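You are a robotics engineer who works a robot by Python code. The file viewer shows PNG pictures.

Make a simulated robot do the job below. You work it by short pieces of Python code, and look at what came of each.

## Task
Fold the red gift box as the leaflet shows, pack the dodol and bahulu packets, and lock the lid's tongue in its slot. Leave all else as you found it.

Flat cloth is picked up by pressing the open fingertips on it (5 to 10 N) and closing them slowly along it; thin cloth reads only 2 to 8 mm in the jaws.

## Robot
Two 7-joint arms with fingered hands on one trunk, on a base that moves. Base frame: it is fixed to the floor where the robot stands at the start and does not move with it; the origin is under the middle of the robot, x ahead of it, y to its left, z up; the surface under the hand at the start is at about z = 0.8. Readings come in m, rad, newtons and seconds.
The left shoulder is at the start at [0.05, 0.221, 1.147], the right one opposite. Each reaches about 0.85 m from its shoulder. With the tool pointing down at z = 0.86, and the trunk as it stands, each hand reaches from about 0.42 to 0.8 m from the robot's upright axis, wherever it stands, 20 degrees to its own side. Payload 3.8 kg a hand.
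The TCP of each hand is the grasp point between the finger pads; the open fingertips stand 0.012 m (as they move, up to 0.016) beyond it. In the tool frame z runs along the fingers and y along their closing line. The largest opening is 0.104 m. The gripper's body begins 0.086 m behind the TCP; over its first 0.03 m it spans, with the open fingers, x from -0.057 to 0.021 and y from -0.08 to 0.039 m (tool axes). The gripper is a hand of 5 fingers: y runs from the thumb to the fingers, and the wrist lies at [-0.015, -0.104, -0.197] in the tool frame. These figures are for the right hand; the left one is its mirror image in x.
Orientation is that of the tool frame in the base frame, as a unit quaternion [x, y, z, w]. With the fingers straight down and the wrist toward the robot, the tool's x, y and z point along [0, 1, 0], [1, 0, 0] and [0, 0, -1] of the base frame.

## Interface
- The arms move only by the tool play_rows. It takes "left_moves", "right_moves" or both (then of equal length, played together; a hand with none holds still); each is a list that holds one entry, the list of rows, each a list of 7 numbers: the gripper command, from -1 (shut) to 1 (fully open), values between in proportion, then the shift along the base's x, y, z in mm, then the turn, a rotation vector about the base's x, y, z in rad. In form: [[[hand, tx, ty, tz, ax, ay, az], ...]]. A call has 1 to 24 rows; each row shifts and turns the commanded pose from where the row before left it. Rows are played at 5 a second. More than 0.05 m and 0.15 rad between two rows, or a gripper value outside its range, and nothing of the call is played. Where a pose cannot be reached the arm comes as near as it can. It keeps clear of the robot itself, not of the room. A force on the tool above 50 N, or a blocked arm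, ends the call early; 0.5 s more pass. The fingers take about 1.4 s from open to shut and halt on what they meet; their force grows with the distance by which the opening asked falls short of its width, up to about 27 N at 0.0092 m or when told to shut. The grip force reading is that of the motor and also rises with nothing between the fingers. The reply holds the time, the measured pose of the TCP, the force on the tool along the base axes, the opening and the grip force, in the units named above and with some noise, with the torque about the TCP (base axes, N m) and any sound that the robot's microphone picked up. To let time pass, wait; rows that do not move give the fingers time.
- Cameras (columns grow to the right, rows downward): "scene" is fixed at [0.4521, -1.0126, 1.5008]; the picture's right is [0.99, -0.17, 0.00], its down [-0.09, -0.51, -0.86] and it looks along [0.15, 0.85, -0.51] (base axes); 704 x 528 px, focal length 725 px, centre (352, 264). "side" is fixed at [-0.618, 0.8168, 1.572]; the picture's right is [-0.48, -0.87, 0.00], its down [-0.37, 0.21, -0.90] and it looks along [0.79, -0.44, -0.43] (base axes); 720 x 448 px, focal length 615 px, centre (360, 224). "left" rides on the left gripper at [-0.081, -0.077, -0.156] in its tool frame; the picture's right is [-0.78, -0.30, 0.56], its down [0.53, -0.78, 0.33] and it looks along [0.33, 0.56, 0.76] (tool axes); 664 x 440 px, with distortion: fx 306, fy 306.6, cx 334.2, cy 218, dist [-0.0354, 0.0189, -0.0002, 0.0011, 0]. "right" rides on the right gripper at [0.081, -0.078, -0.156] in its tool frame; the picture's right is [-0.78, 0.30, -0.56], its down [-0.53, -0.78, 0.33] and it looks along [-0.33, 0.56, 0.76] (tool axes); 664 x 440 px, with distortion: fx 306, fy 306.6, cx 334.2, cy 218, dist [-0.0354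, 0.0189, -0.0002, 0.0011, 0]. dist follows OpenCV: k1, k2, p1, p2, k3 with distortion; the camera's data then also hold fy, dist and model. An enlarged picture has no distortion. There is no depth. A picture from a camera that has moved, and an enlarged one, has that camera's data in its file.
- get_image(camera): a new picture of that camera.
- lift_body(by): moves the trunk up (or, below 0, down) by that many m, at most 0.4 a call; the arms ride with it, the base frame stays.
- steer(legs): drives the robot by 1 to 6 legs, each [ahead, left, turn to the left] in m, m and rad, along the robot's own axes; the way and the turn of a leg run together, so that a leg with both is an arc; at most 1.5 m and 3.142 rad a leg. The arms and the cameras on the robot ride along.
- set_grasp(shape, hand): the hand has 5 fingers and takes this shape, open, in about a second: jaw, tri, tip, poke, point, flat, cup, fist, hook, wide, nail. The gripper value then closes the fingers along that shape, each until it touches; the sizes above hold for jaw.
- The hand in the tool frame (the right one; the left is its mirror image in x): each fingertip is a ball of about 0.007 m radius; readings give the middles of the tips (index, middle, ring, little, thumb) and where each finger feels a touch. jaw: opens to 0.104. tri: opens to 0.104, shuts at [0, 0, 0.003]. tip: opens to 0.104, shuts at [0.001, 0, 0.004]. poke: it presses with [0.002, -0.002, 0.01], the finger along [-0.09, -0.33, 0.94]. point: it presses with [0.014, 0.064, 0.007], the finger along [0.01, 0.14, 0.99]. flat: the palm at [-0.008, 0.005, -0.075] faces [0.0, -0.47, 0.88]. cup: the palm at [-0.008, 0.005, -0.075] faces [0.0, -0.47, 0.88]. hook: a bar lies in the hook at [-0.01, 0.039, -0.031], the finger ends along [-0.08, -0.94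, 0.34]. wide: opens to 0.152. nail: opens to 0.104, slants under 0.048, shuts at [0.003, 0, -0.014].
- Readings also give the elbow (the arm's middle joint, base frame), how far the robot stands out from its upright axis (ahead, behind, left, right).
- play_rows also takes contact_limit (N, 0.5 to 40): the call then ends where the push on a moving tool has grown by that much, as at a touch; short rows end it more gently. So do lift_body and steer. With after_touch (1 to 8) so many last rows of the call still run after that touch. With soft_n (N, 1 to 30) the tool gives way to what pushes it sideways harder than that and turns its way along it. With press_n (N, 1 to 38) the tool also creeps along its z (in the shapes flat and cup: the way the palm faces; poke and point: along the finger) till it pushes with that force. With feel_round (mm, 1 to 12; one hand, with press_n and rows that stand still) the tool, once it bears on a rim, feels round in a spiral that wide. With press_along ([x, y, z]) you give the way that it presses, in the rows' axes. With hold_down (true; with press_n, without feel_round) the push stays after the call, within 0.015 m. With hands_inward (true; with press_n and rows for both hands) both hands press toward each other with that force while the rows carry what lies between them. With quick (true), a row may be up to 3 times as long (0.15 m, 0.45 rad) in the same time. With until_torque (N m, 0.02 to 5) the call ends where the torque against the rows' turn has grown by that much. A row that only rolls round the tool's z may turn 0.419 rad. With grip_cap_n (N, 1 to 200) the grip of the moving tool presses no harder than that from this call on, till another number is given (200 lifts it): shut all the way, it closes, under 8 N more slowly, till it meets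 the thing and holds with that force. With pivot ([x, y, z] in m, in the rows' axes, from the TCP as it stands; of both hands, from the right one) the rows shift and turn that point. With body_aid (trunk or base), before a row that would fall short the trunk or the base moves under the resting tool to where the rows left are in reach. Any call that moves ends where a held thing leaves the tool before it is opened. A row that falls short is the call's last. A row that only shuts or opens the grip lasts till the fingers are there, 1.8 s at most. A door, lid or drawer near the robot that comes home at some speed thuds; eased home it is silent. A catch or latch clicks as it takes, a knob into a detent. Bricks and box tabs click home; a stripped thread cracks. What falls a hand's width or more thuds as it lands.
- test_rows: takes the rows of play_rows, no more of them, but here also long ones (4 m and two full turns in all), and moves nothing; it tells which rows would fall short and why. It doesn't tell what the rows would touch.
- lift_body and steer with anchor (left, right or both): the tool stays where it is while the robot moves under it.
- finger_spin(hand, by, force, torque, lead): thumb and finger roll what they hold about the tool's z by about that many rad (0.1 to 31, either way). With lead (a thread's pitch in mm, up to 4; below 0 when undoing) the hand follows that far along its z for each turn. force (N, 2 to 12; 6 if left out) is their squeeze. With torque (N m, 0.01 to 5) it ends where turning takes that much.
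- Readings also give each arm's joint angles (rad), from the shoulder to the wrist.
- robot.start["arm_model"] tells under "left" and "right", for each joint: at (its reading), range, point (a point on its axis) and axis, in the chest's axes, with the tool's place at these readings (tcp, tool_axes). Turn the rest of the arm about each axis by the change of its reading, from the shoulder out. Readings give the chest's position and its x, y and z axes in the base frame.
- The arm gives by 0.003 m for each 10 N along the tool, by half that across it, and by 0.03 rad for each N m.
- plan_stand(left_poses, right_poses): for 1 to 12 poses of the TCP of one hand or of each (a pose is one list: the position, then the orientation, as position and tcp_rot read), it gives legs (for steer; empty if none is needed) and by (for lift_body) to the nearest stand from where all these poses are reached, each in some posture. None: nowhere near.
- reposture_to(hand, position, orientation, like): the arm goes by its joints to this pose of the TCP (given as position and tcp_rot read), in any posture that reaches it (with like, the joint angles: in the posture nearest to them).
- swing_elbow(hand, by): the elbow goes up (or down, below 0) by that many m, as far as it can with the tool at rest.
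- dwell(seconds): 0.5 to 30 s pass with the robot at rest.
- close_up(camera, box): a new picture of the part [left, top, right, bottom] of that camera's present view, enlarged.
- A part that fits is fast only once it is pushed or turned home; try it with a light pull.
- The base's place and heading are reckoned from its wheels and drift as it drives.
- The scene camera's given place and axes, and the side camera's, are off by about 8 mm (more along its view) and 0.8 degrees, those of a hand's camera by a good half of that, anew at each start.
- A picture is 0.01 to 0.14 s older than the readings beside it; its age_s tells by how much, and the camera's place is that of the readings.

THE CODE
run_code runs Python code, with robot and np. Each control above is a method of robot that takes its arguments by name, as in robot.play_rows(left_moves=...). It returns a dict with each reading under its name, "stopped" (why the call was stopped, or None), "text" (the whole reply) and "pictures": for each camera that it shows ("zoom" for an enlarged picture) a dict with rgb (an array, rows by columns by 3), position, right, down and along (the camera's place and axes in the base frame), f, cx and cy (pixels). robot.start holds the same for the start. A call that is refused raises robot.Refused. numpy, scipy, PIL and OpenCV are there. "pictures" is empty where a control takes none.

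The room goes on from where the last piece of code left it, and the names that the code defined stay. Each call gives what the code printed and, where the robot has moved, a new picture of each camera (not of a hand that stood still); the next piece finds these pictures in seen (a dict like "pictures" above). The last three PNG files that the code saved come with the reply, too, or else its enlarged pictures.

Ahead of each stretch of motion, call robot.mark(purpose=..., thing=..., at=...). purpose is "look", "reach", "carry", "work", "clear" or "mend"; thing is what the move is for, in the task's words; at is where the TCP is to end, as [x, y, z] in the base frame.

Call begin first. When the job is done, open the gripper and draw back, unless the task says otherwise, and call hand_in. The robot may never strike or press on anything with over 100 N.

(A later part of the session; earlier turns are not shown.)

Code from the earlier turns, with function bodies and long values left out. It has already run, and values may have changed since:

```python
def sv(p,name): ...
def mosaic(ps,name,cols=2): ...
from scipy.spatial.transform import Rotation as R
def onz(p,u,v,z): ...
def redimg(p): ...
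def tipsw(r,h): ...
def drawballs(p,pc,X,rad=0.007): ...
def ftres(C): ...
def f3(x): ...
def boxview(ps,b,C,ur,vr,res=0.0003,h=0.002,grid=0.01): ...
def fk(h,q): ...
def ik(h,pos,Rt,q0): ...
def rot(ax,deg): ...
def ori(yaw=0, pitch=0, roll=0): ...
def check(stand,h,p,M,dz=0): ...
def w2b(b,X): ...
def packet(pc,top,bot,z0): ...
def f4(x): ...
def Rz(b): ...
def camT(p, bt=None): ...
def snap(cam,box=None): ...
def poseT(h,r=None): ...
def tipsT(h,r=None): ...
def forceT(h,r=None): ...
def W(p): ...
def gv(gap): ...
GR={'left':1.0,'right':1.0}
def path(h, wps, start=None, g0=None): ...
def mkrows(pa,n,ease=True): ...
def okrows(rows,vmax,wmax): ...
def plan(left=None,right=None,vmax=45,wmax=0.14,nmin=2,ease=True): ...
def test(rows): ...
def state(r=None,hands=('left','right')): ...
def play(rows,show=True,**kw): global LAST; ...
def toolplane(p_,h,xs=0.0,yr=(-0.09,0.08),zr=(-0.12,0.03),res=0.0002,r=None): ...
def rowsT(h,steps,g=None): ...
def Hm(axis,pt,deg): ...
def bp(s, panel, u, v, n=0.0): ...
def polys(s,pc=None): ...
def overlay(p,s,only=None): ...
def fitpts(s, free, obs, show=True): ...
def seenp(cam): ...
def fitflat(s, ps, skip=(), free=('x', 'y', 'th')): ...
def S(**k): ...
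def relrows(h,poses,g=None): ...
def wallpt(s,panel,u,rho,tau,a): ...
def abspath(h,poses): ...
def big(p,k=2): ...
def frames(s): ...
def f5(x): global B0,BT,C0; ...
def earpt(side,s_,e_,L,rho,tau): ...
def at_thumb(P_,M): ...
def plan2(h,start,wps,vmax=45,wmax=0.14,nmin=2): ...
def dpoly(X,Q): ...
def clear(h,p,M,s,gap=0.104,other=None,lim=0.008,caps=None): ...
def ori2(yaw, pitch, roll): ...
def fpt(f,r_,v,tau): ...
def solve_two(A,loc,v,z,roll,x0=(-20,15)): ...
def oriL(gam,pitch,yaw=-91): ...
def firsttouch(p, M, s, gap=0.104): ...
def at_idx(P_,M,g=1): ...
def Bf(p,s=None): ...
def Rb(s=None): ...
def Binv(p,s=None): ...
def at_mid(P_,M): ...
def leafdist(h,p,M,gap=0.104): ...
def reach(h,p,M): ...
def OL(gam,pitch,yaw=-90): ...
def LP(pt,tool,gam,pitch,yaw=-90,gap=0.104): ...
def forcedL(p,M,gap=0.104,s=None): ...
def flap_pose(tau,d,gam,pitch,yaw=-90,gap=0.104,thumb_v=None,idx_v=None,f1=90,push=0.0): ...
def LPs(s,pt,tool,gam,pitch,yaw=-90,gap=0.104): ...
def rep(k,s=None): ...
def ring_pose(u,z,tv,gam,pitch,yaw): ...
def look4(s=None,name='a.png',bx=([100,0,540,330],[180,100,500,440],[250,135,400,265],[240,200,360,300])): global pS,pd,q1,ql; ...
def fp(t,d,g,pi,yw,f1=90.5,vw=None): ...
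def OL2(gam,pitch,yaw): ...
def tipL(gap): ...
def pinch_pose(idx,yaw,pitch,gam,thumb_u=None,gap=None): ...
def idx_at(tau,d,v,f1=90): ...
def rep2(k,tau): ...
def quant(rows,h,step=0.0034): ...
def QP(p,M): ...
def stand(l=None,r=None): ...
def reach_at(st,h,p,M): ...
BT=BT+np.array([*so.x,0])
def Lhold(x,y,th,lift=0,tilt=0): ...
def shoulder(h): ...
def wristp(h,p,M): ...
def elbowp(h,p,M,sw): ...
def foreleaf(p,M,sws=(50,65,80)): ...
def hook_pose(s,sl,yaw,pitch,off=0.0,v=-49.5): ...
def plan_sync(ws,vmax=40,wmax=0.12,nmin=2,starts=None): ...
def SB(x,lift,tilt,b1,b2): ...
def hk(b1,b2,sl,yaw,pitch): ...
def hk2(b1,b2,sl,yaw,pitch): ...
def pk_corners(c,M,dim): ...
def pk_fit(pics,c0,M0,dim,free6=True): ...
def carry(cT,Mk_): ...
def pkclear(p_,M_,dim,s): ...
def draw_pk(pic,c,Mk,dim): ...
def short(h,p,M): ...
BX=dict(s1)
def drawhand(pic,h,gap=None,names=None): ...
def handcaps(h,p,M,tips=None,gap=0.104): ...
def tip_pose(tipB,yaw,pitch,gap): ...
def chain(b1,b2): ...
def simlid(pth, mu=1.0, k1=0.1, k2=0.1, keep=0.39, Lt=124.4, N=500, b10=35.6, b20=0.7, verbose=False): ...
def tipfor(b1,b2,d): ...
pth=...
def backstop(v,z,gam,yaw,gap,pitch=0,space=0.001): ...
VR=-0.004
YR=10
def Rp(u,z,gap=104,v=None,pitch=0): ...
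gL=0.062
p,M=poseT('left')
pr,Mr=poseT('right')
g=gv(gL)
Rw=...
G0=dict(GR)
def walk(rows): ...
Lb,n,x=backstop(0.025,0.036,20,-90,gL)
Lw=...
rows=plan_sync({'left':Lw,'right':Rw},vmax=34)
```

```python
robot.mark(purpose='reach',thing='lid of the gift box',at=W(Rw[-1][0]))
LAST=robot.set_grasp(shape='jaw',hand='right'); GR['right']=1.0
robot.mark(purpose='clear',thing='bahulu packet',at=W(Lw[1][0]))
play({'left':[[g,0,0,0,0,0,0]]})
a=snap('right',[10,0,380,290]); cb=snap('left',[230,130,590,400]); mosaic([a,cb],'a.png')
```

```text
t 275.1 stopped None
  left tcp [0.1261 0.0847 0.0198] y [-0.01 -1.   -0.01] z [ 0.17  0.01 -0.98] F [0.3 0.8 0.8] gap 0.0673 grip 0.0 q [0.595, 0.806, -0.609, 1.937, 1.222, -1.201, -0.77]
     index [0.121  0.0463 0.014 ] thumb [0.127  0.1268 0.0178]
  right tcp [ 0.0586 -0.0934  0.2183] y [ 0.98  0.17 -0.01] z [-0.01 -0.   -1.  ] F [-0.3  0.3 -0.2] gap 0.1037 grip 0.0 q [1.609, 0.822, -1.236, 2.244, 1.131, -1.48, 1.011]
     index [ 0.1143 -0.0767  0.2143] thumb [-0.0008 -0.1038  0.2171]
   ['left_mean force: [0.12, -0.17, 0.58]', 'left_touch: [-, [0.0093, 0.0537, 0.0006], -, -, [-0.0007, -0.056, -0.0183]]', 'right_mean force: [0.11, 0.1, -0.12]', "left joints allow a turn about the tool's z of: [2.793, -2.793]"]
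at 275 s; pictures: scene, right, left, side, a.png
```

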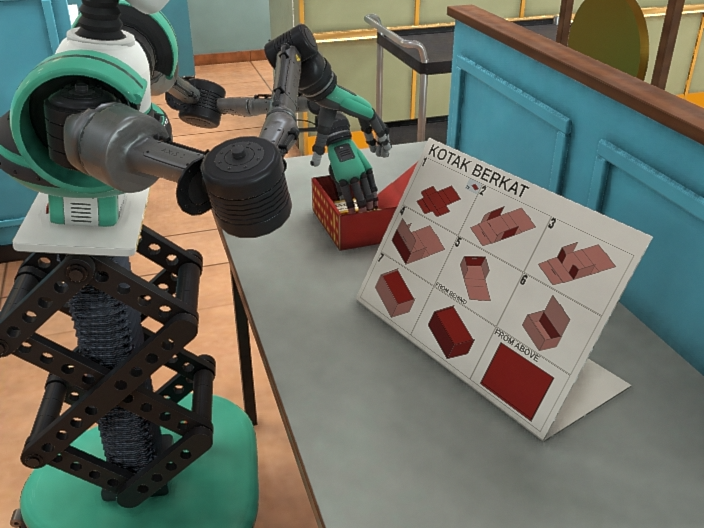

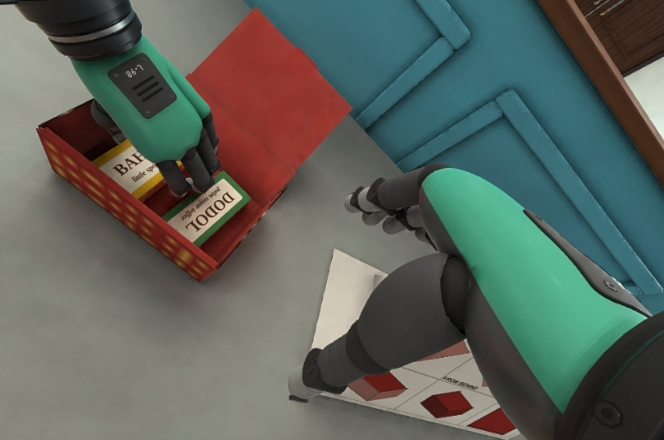

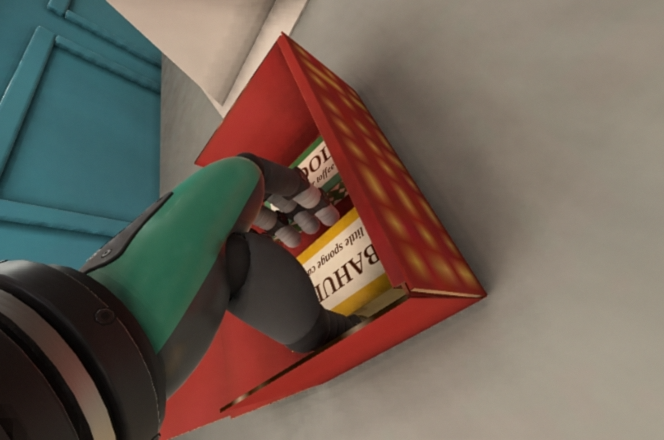

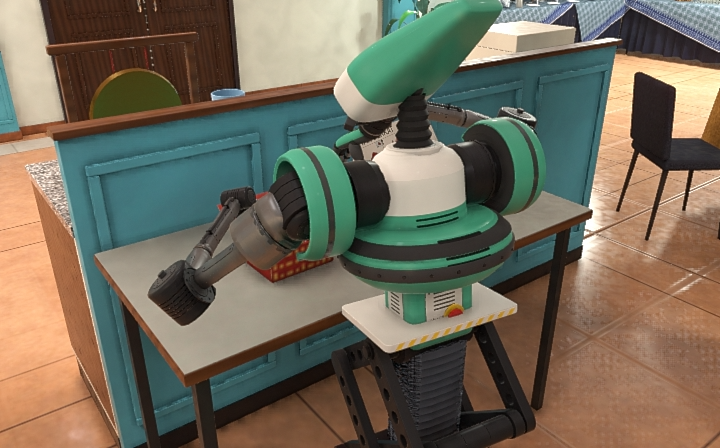

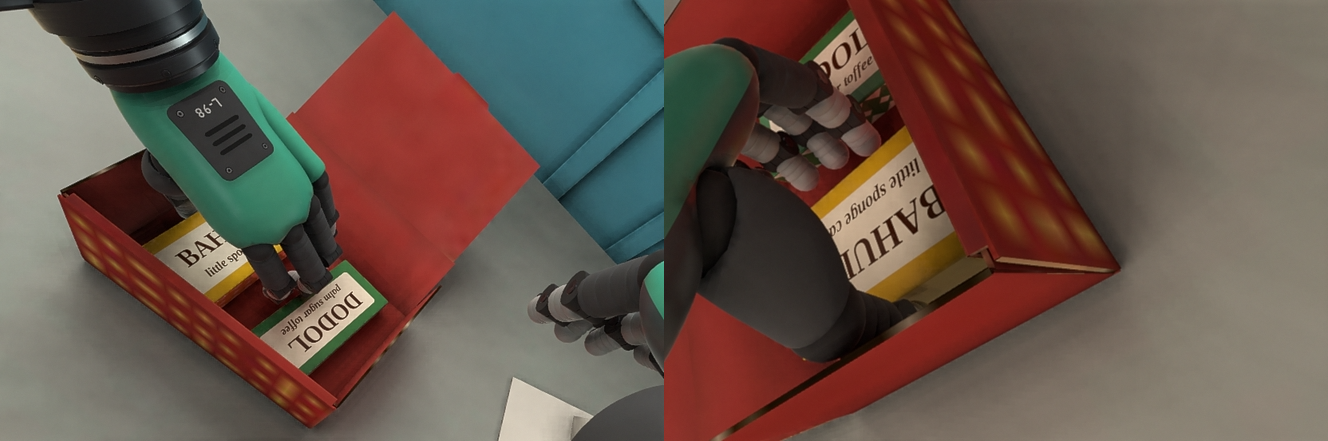

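```python
p,M=poseT('left'); pr,Mr=poseT('right')
Lw[0]=(p+[0.002,-0.004,0.04],M,g); Lw[1]=(p+[-0.003,-0.004,0.09],M,g)
Rw[0]=(pr+[0.02,0,0],Mr,1.0)
rows=quant(plan_sync({'left':Lw,'right':Rw},vmax=32),'right')
robot.mark(purpose='reach',thing='lid and front wall of the gift box',at=W(Rw[-1][0]))
play(rows)
print('elbows',w2b(BT,LAST['left_elbow']),w2b(BT,LAST['right_elbow']))
a=snap('right'); b=snap('scene',[280,120,440,255]); cb=snap('left',[130,20,530,320]); mosaic([overlay(x,BX) for x in(a,b,cb)],'a.png')
```

```text
t 278.8 stopped None
  left tcp [0.0157 0.1097 0.0271] y [ 0.01 -1.   -0.01] z [ 0.34  0.01 -0.94] F [ 0.4 -1.2  0.1] gap 0.0626 grip 0.0 q [0.108, 1.157, -0.431, 2.47, 0.937, -0.915, -0.515]
     index [0.012  0.0713 0.0208] thumb [0.0173 0.1482 0.0246]
  right tcp [0.3252 0.0312 0.0954] y [0.98 0.18 0.  ] z [ 0.  0. -1.] F [ 0.5  0.1 -1.1] gap 0.0659 grip 0.0 q [1.56, -0.147, -1.431, 0.667, 1.04, -0.972, 0.532]
     index [0.3635 0.0441 0.0923] thumb [0.2846 0.0239 0.0923]
   ["left joints allow a turn about the tool's z of: [4.189, -0.175]", "right joints allow a turn about the tool's z of: [0.524, -0.349]"]
elbows [[-0.1936  0.5034  0.2146]] [[-0.0603 -0.1677  0.3084]]
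at 279 s; pictures: scene, right, left, side, a.png
```

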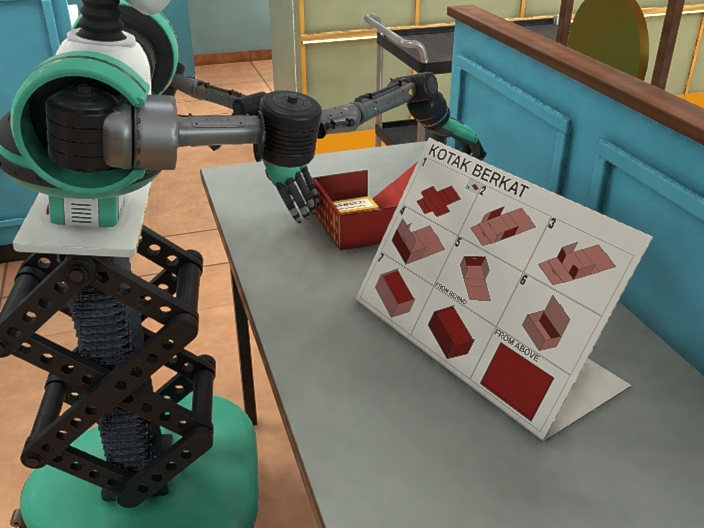

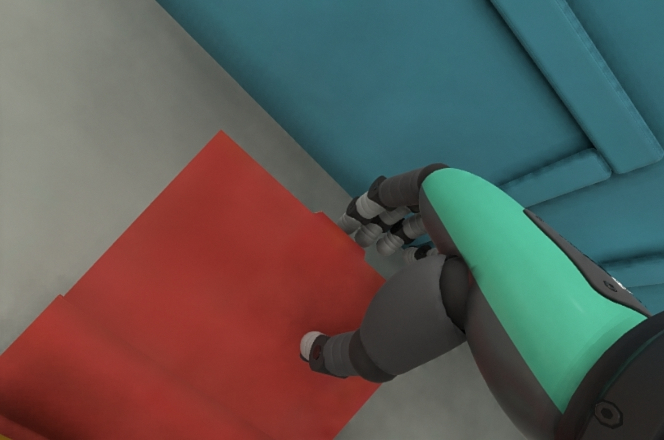

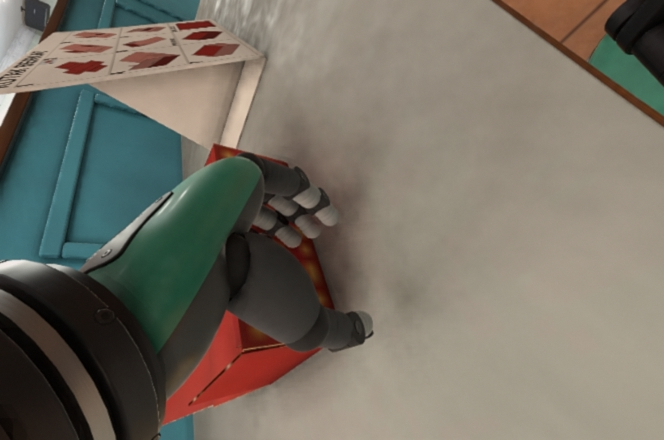

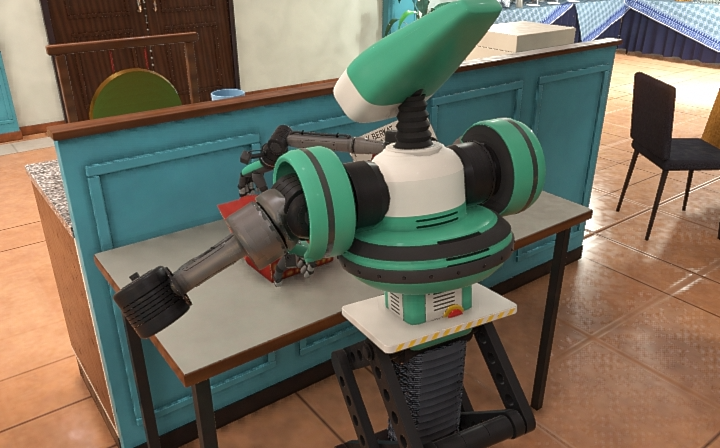

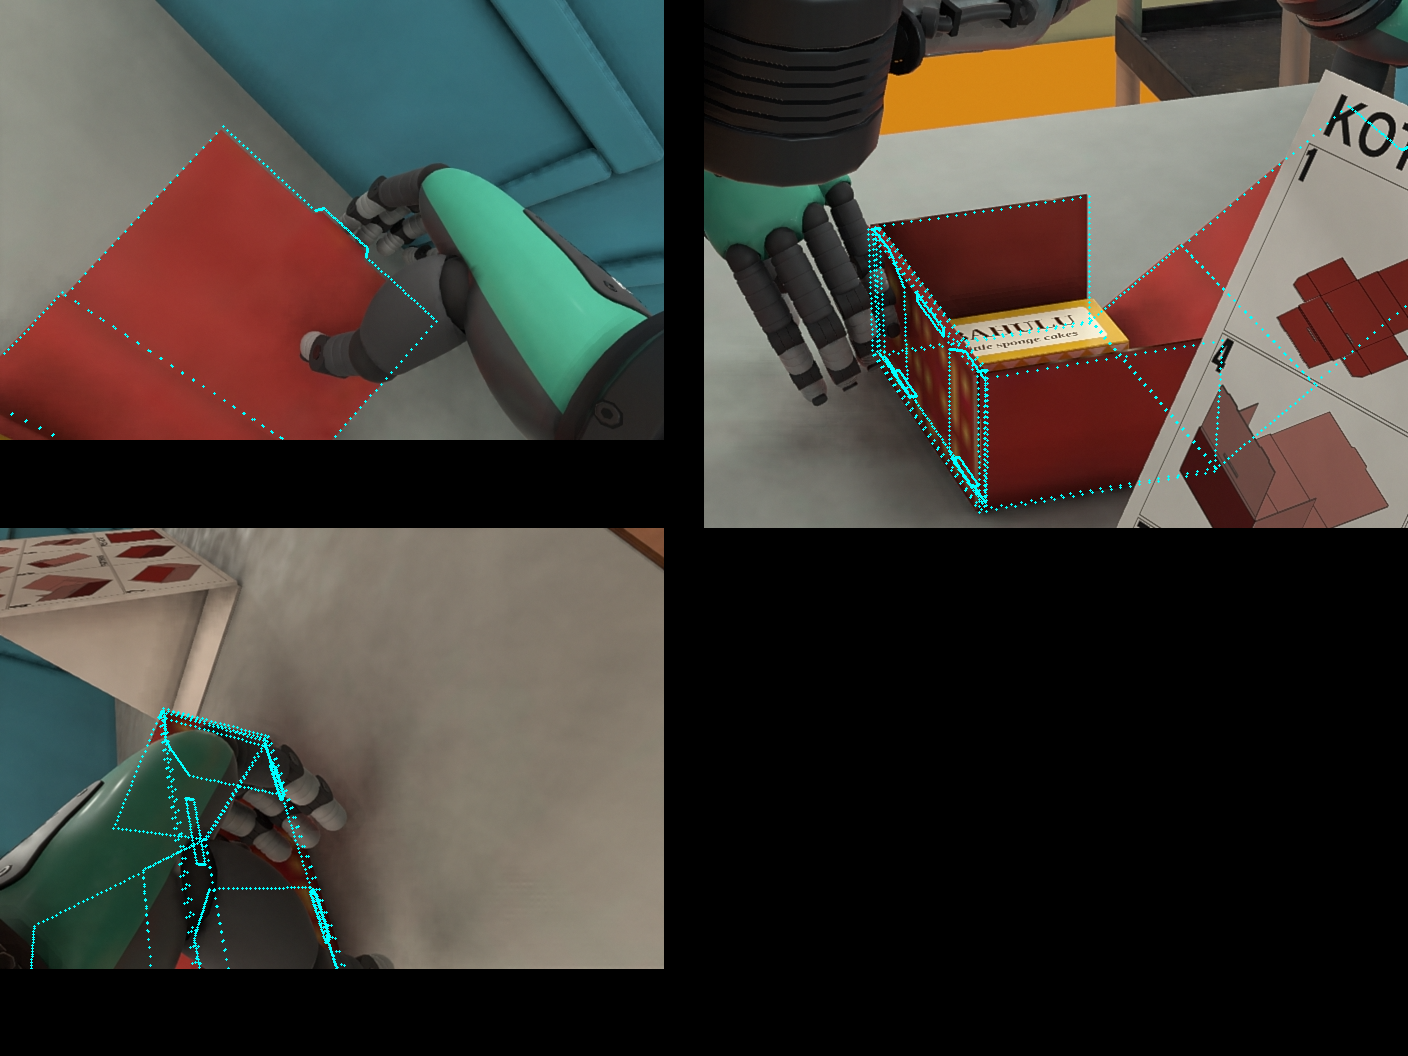

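```python
print('bahulu rear top',[Binv(onz(camT(b),*uv,0.0252),BX).round(4) for uv in((1128-704,342),(1096-704,299))])
print('L tips in box',np.array([Binv(t_,BX) for t_ in tipsT('left')]).round(4))
print('R tips in box',np.array([Binv(t_,BX) for t_ in tipsT('right')]).round(4))
b2_=snap('scene',[290,165,390,240]); d2=snap('side',[240,230,340,292]); mosaic([b2_,overlay(b2_,BX),d2,overlay(d2,BX)],'a.png')
```

```text
bahulu rear top [array([0.0563, 0.0149, 0.0252]), array([0.0589, 0.0701, 0.0252])]
L tips in box [[-0.1134  0.026   0.0208]
 [-0.0978  0.0263  0.026 ]
 [-0.084   0.0266  0.0352]
 [-0.0732  0.0241  0.053 ]
 [-0.1074  0.1028  0.0246]]
R tips in box [[ 0.2377 -0.0043  0.0923]
 [ 0.241  -0.0206  0.0911]
 [ 0.2445 -0.0362  0.0951]
 [ 0.2451 -0.0512  0.1067]
 [ 0.1587 -0.0238  0.0923]]
at 279 s; pictures: a.png
```

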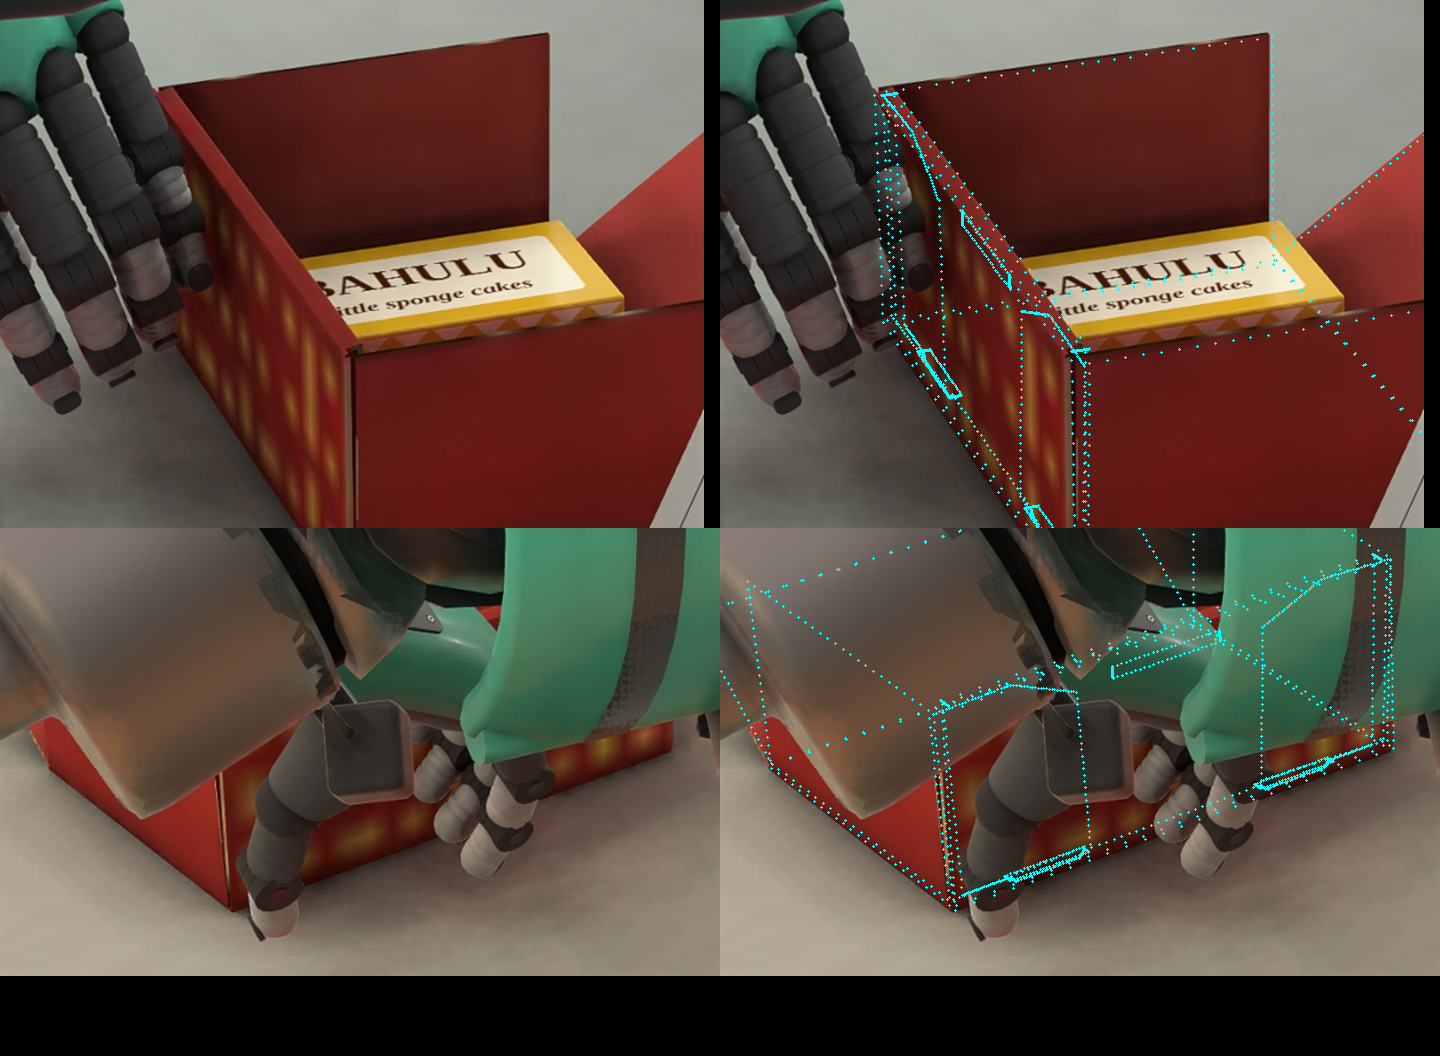

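```python
wp=[Rp(226,83,66),Rp(215,85,66),Rp(200,99,66),Rp(178,118,70),Rp(146,136,80),Rp(108,147,92),Rp(72,148,104)]
rows=quant(plan(right=wp,vmax=17),'right'); print(len(rows['right']))
robot.mark(purpose='work',thing='lid of the gift box',at=W(wp[-1][0]))
play(rows)
print('elbows',w2b(BT,LAST['left_elbow']),w2b(BT,LAST['right_elbow']))
a=snap('right'); b=snap('scene',[280,100,460,255]); mosaic([a,b],'a.png')
```

```text
15
t 282.3 stopped None
  left tcp [0.0154 0.1097 0.027 ] y [ 0.01 -1.   -0.01] z [ 0.34  0.01 -0.94] F [-0.3  0.5  0.7] gap 0.0626 grip 0.0 q [0.106, 1.155, -0.435, 2.468, 0.935, -0.913, -0.517]
     index [0.0118 0.0712 0.0207] thumb [0.0171 0.1481 0.0245]
  right tcp [0.1414 0.0258 0.1517] y [ 0.98  0.19 -0.01] z [-0.01  0.   -1.  ] F [ 0.6  0.1 -0.3] gap 0.0976 grip 0.0 q [1.632, 0.356, -1.482, 1.81, 0.944, -1.34, 1.115]
     index [0.1983 0.0421 0.1486] thumb [0.0831 0.0149 0.1508]
   ['right_touch: [[0.0096, 0.0375, -0.0383], -, -, -, -]', "right joints allow a turn about the tool's z of: [2.094, -2.443]"]
elbows [[-0.1949  0.5046  0.2158]] [[-0.0877 -0.312   0.3256]]
at 283 s; pictures: scene, right, side, a.png
```

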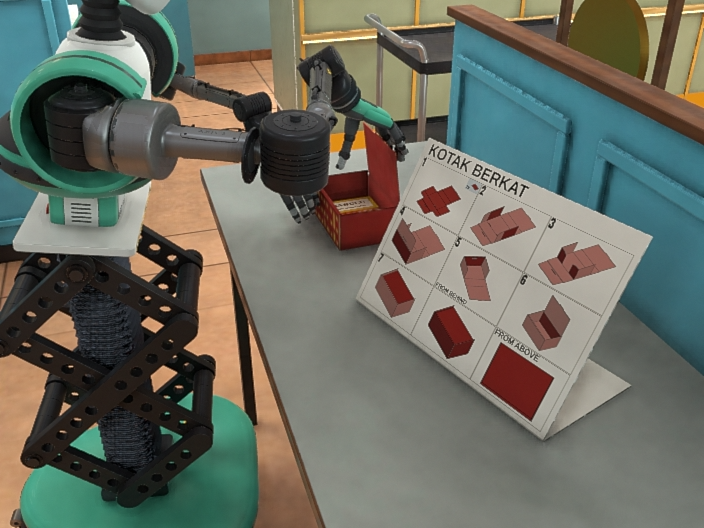

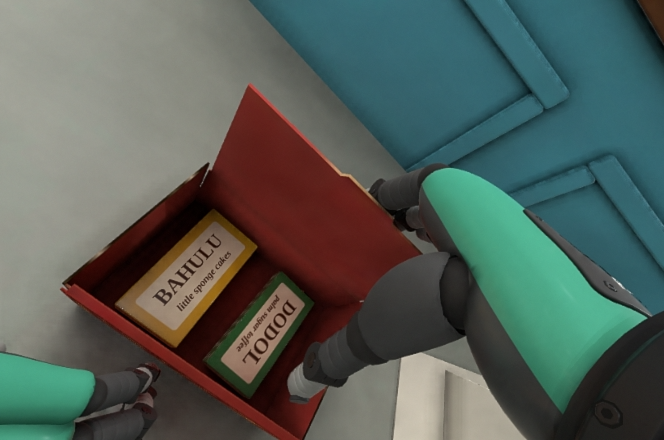

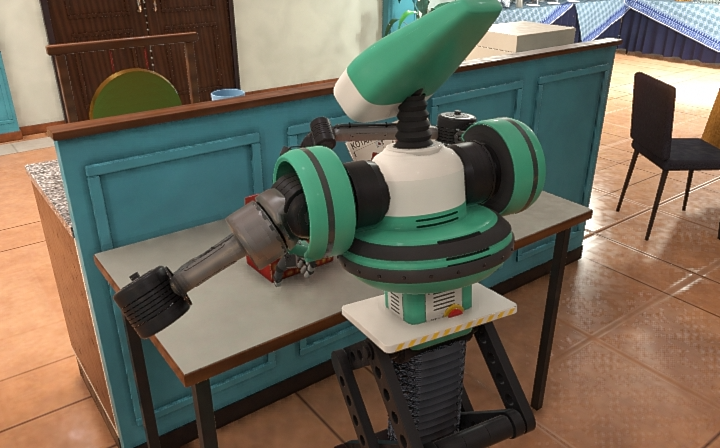

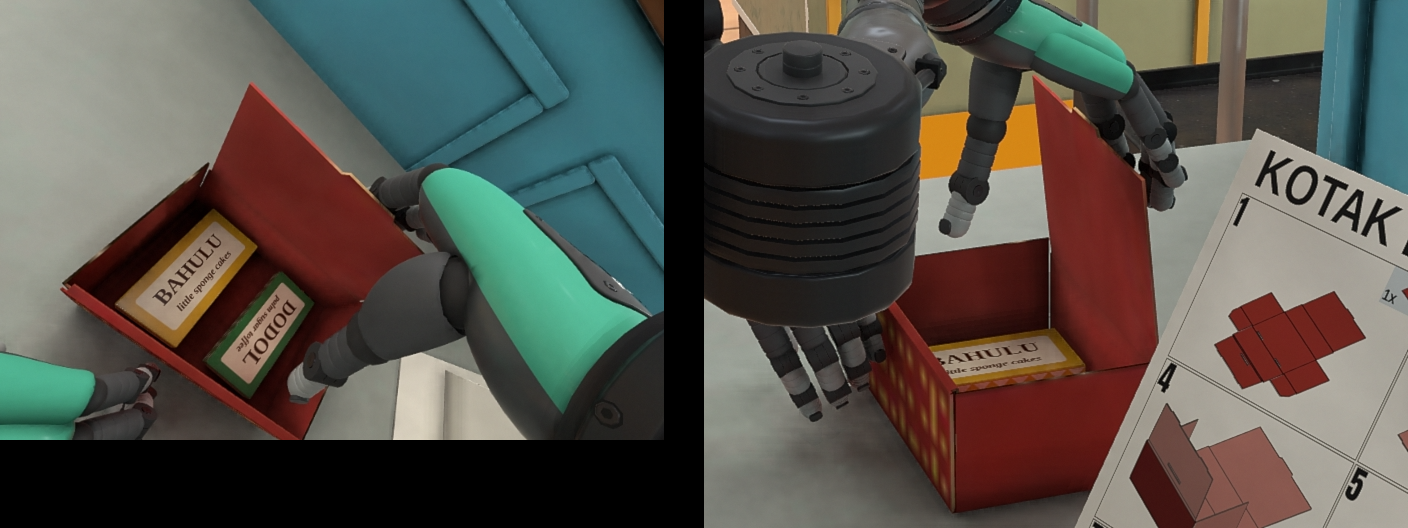

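```python
a2=snap('right',[40,60,420,350]); b2_=snap('scene',[310,115,440,255]); sv(a2,'a.png'); sv(b2_,'b.png')
obs=[(a,'lid',250,87.6,249,84),(a,'sL',62.5,166.2,208,163),(a,'sL',-60,166.2,63,283),(b,'lid',250,87.6,329,75),(b,'lid',250,-87.6,440,179),(b,'sL',62.5,166.2,345,238),(b,'floor',-63.5,-91.5,251,512),(b,'sR',-60,-166.2,252,391)]
s2=fitpts(dict(BX,b1=88,b2=10),['x','y','th','b1','b2'],obs)
mosaic([overlay(a2,s2),overlay(b2_,s2)],'c.png')
print('R tips',np.array([Binv(t_,s2) for t_ in tipsT('right')]).round(4))
pr,Mr=poseT('right'); print('touch',Binv(pr+Mr@[0.0096,0.0375,-0.0383],s2), 'tongue tip',Binv(bp(s2,'lid',254.4,0),s2))
```

```text
{'x': 0.1247, 'y': 0.0482, 'th': 0.3445, 'b1': 94.4172, 'b2': -0.4781} res mm [-1.1 -1.2  0.5 -0.2  0.2  0.1  0.4  0.3 -0.1  0.8 -0.1  0.1 -1.7 -0.6  1.6  2.7]
R tips [[ 0.0736 -0.0066  0.1486]
 [ 0.077  -0.0226  0.1472]
 [ 0.0797 -0.0397  0.1513]
 [ 0.0799 -0.0546  0.1706]
 [-0.0418 -0.0331  0.1508]]
touch [ 0.0519 -0.0064  0.1898] tongue tip [ 0.0504 -0.      0.1909]
at 283 s; pictures: a.png, b.png, c.png
```

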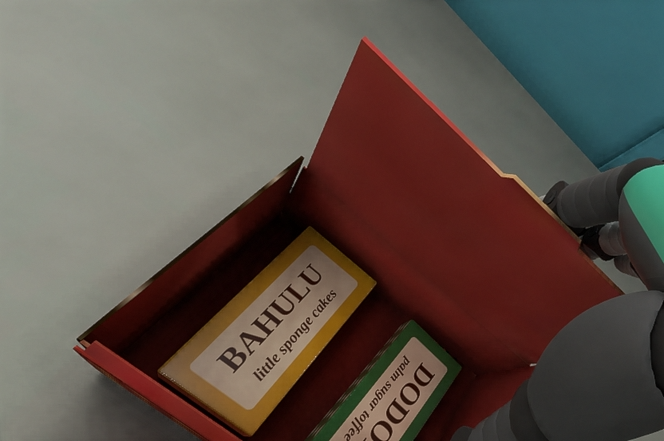

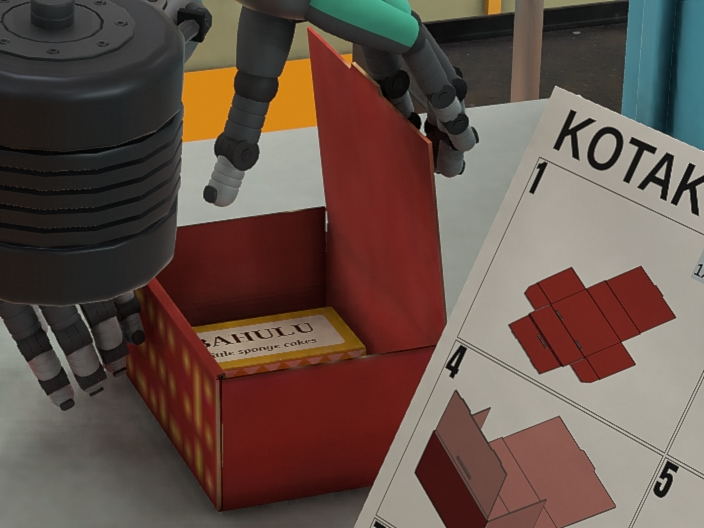

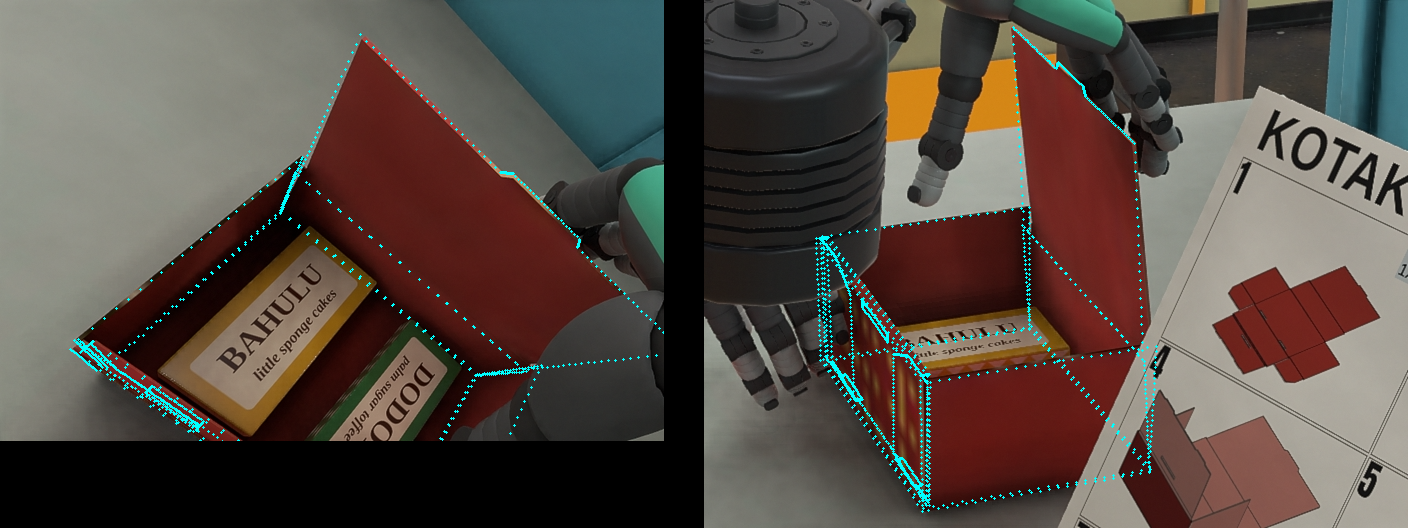

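```python
BX=dict(s2)
pr,Mr=poseT('right')
wp=[(pr+[-0.016,0,-0.003],Mr,1.0),(pr+[-0.032,0,-0.008],Mr,1.0)]
rows=plan(right=wp,vmax=8,ease=False); rows['right']+=[[1.0,0,0,0,0,0,0]]*3
robot.mark(purpose='work',thing='lid of the gift box',at=W(wp[-1][0]))
play(rows,contact_limit=4)
a=snap('right',[40,30,420,320]); b=snap('scene',[310,115,440,255]); mosaic([a,b],'a.png')
```

```text
t 284.8 stopped None
  left tcp [0.0154 0.1096 0.027 ] y [ 0.01 -1.   -0.01] z [ 0.34  0.01 -0.94] F [-0.7 -0.6 -0.2] gap 0.0626 grip 0.1 q [0.106, 1.157, -0.435, 2.47, 0.935, -0.913, -0.517]
     index [0.0118 0.0711 0.0207] thumb [0.0171 0.148  0.0245]
  right tcp [0.1104 0.0266 0.1433] y [ 0.98  0.19 -0.01] z [-0.01  0.   -1.  ] F [-0.4  1.2  0.6] gap 0.0998 grip 0.1 q [1.611, 0.396, -1.491, 1.936, 0.909, -1.382, 1.19]
     index [0.1674 0.0429 0.1402] thumb [0.0522 0.0156 0.1424]
   ['left_mean force: [-0.36, -0.22, 0.16]', 'left_touch: [-, -, -, [0.0479, 0.0405, -0.0095], -]', 'right_mean force: [0.31, 0.19, 0.69]', 'right_touch: [[0.01, 0.0366, -0.0366], -, -, -, -]', "right joints allow a turn about the tool's z of: [2.269, -3.491]"]
at 285 s; pictures: scene, right, side, a.png
```

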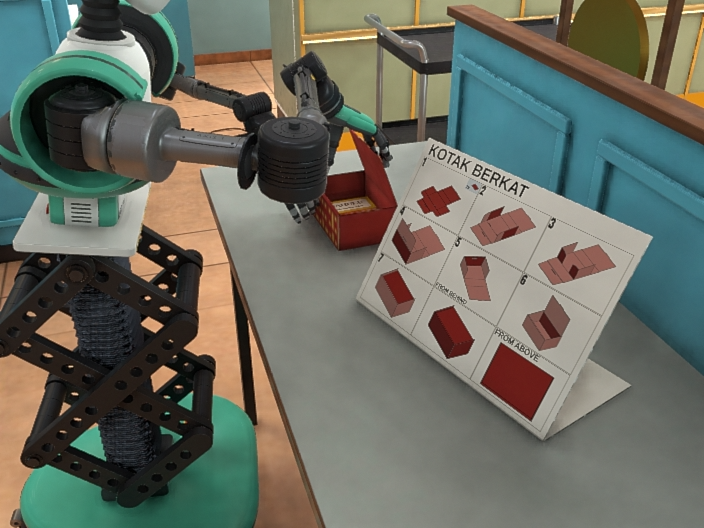

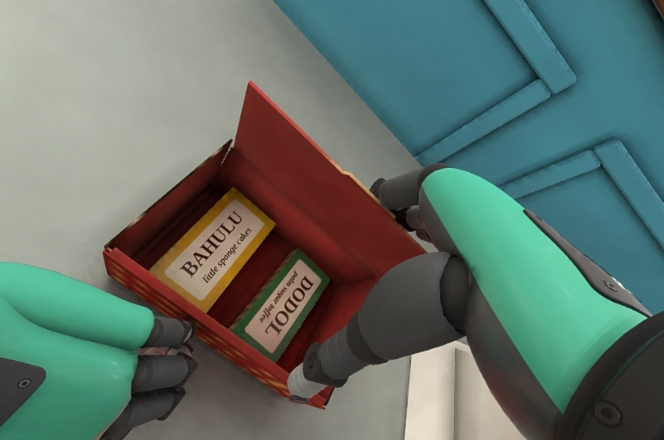

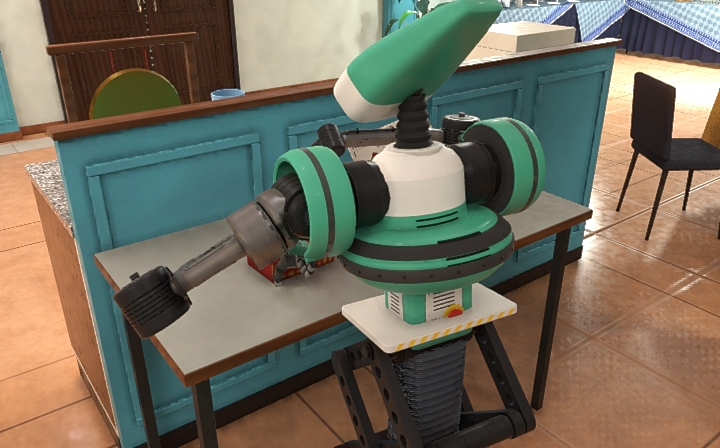

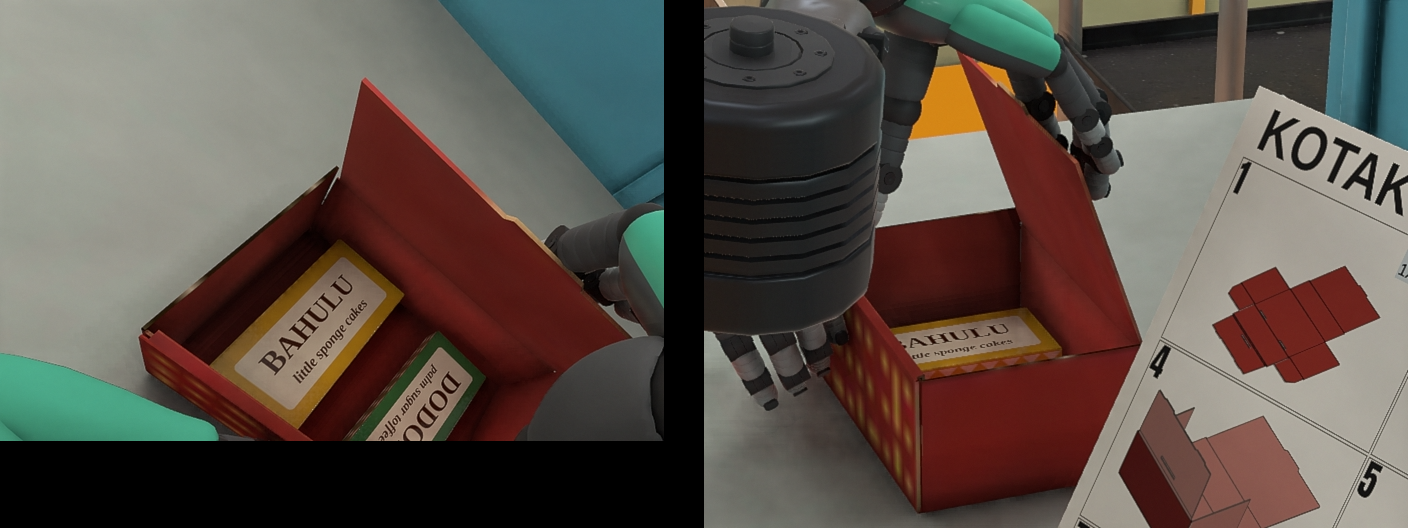

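```python
obs=[(a,'lid',250,87.6,363,79),(a,'back',130,90.6,336,181),(a,'sL',62.5,166.2,337,167),(a,'sL',-60,166.2,143,329),(a,'floor',-63.5,91.5,146,372),(b,'lid',250,87.6,256,53),(b,'sL',62.5,166.2,311,208),(b,'floor',-63.5,-91.5,215,512),(b,'sR',-60,-166.2,217,379),(b,'sR',62.5,-166.2,437,343)]
s2=fitpts(dict(BX,b1=94,b2=12),['x','y','th','b1','b2','sL','sR'],obs)
mosaic([overlay(a,s2),overlay(b,s2)],'c.png')
print('R tips',np.array([Binv(t_,s2) for t_ in tipsT('right')]).round(4))
pr,Mr=poseT('right'); print('touch',Binv(pr+Mr@[0.01,0.0366,-0.0366],s2), 'tongue tip',Binv(bp(s2,'lid',254.4,0),s2))
pl,Ml=poseT('left'); print('L touch',Binv(pl+Ml@[0.0479,0.0405,-0.0095],s2))
for k_ in ('b1','b2'): print(k_,s2[k_])
```

```text
{'x': 0.1197, 'y': 0.0474, 'th': 1.2551, 'b1': 88.3434, 'b2': 21.4371, 'sL': 86.6163, 'sR': 92.3993} res mm [ 0.2  1.1  1.  -1.  -1.1  0.9 -0.1  0.   0.7  0.8 -1.3 -3.8  1.2 -0.4 -1.3 -0.1 -0.7 -0.3  1.8 -1. ]
R tips [[ 0.0476 -0.0056  0.1402]
 [ 0.0508 -0.0217  0.1388]
 [ 0.0532 -0.0389  0.1429]
 [ 0.0531 -0.0537  0.1622]
 [-0.0682 -0.0303  0.1424]]
touch [ 0.025  -0.0049  0.1797] tongue tip [ 0.0238 -0.      0.184 ]
L touch [-0.0617  0.0231  0.0519]
b1 88.34344240912466
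b2 21.437097756438604
at 285 s; pictures: c.png
```

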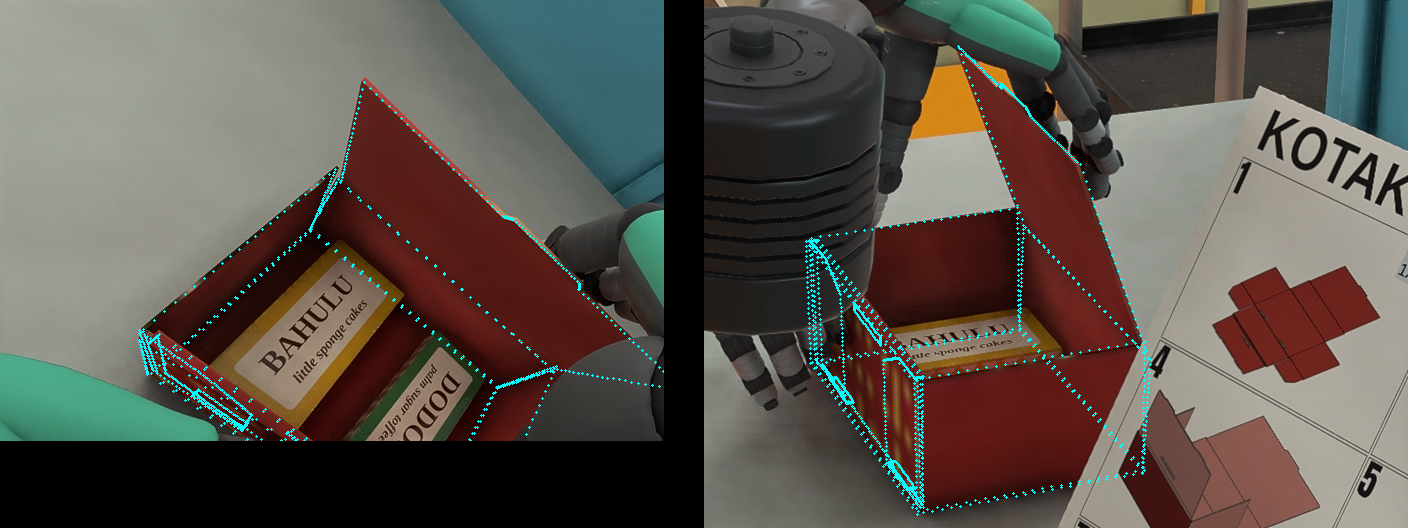

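```python
BX=dict(s2,x=0.1207,th=0.9,sR=88,sL=87.5)
pr,Mr=poseT('right'); t0=Binv(tipsT('right')[0],BX); print(t0)
def Rq(u,z): return (pr+Bf([u/1000,t0[1],z/1000],BX)-Bf(t0,BX),Mr,1.0)
pts=[tipfor(b1_,ph-b1_,d) for b1_,ph,d in[(88,122,74),(86.5,135,72.5),(85,148,71),(83.5,158,70),(83,166,69)]]
print(np.round(pts,1))
wp=[Rq(*q) for q in pts]
pl,Ml=poseT('left'); oc=handcaps('left',pl,Ml,gap=0.0626)
for w in wp+[Rq(-12,74)]: print({k:v for k,v in clear('right',w[0],w[1],dict(BX,b1=83,b2=97),other=oc,lim=0.02).items() if 'lid' not in k})
rows=plan(right=wp,vmax=11); rows['right']+=[[1.0,0,0,0,0,0,0]]*2; print(len(rows['right']))
robot.mark(purpose='work',thing='lid of the gift box',at=W(wp[-1][0]))
play(rows)
a=snap('right',[90,60,470,350]); b=snap('scene',[300,150,420,255]); cb=snap('left',[130,120,400,440]); mosaic([a,b,cb],'a.png')
```

```text
[ 0.0466 -0.0053  0.1402]
[[ 33.7 133.8]
 [ 22.3 123.7]
 [ 13.7 111. ]
 [  9.5 100. ]
 [  7.   90.8]]
{}
{}
{}
{}
{'thumb0/other': 19}
{'thumb0/other': 17, 'thumb1/other': 19}
10
t 287.4 stopped None
  left tcp [0.0153 0.1096 0.0271] y [ 0.01 -1.   -0.01] z [ 0.34  0.01 -0.94] F [ 0.   0.3 -1.2] gap 0.0625 grip 0.0 q [0.106, 1.154, -0.436, 2.466, 0.934, -0.913, -0.518]
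     index [0.0117 0.0711 0.0208] thumb [0.017  0.148  0.0246]
  right tcp [0.0699 0.0258 0.0952] y [ 0.98  0.19 -0.  ] z [-0.  0. -1.] F [-0.3  0.5  1.5] gap 0.0971 grip 0.0 q [1.532, 0.44, -1.581, 2.068, 0.77, -1.379, 1.312]
     index [0.1263 0.0424 0.0922] thumb [0.0116 0.0149 0.0941]
   ['left_mean force: [-0.28, -0.58, 0.35]', 'right_mean force: [0.14, 0.08, 0.95]', 'right_touch: [-, [-0.0083, 0.061, 0.0114], -, -, -]', "right joints allow a turn about the tool's z of: [1.92, -3.84]"]
at 288 s; pictures: scene, right, side, a.png
```

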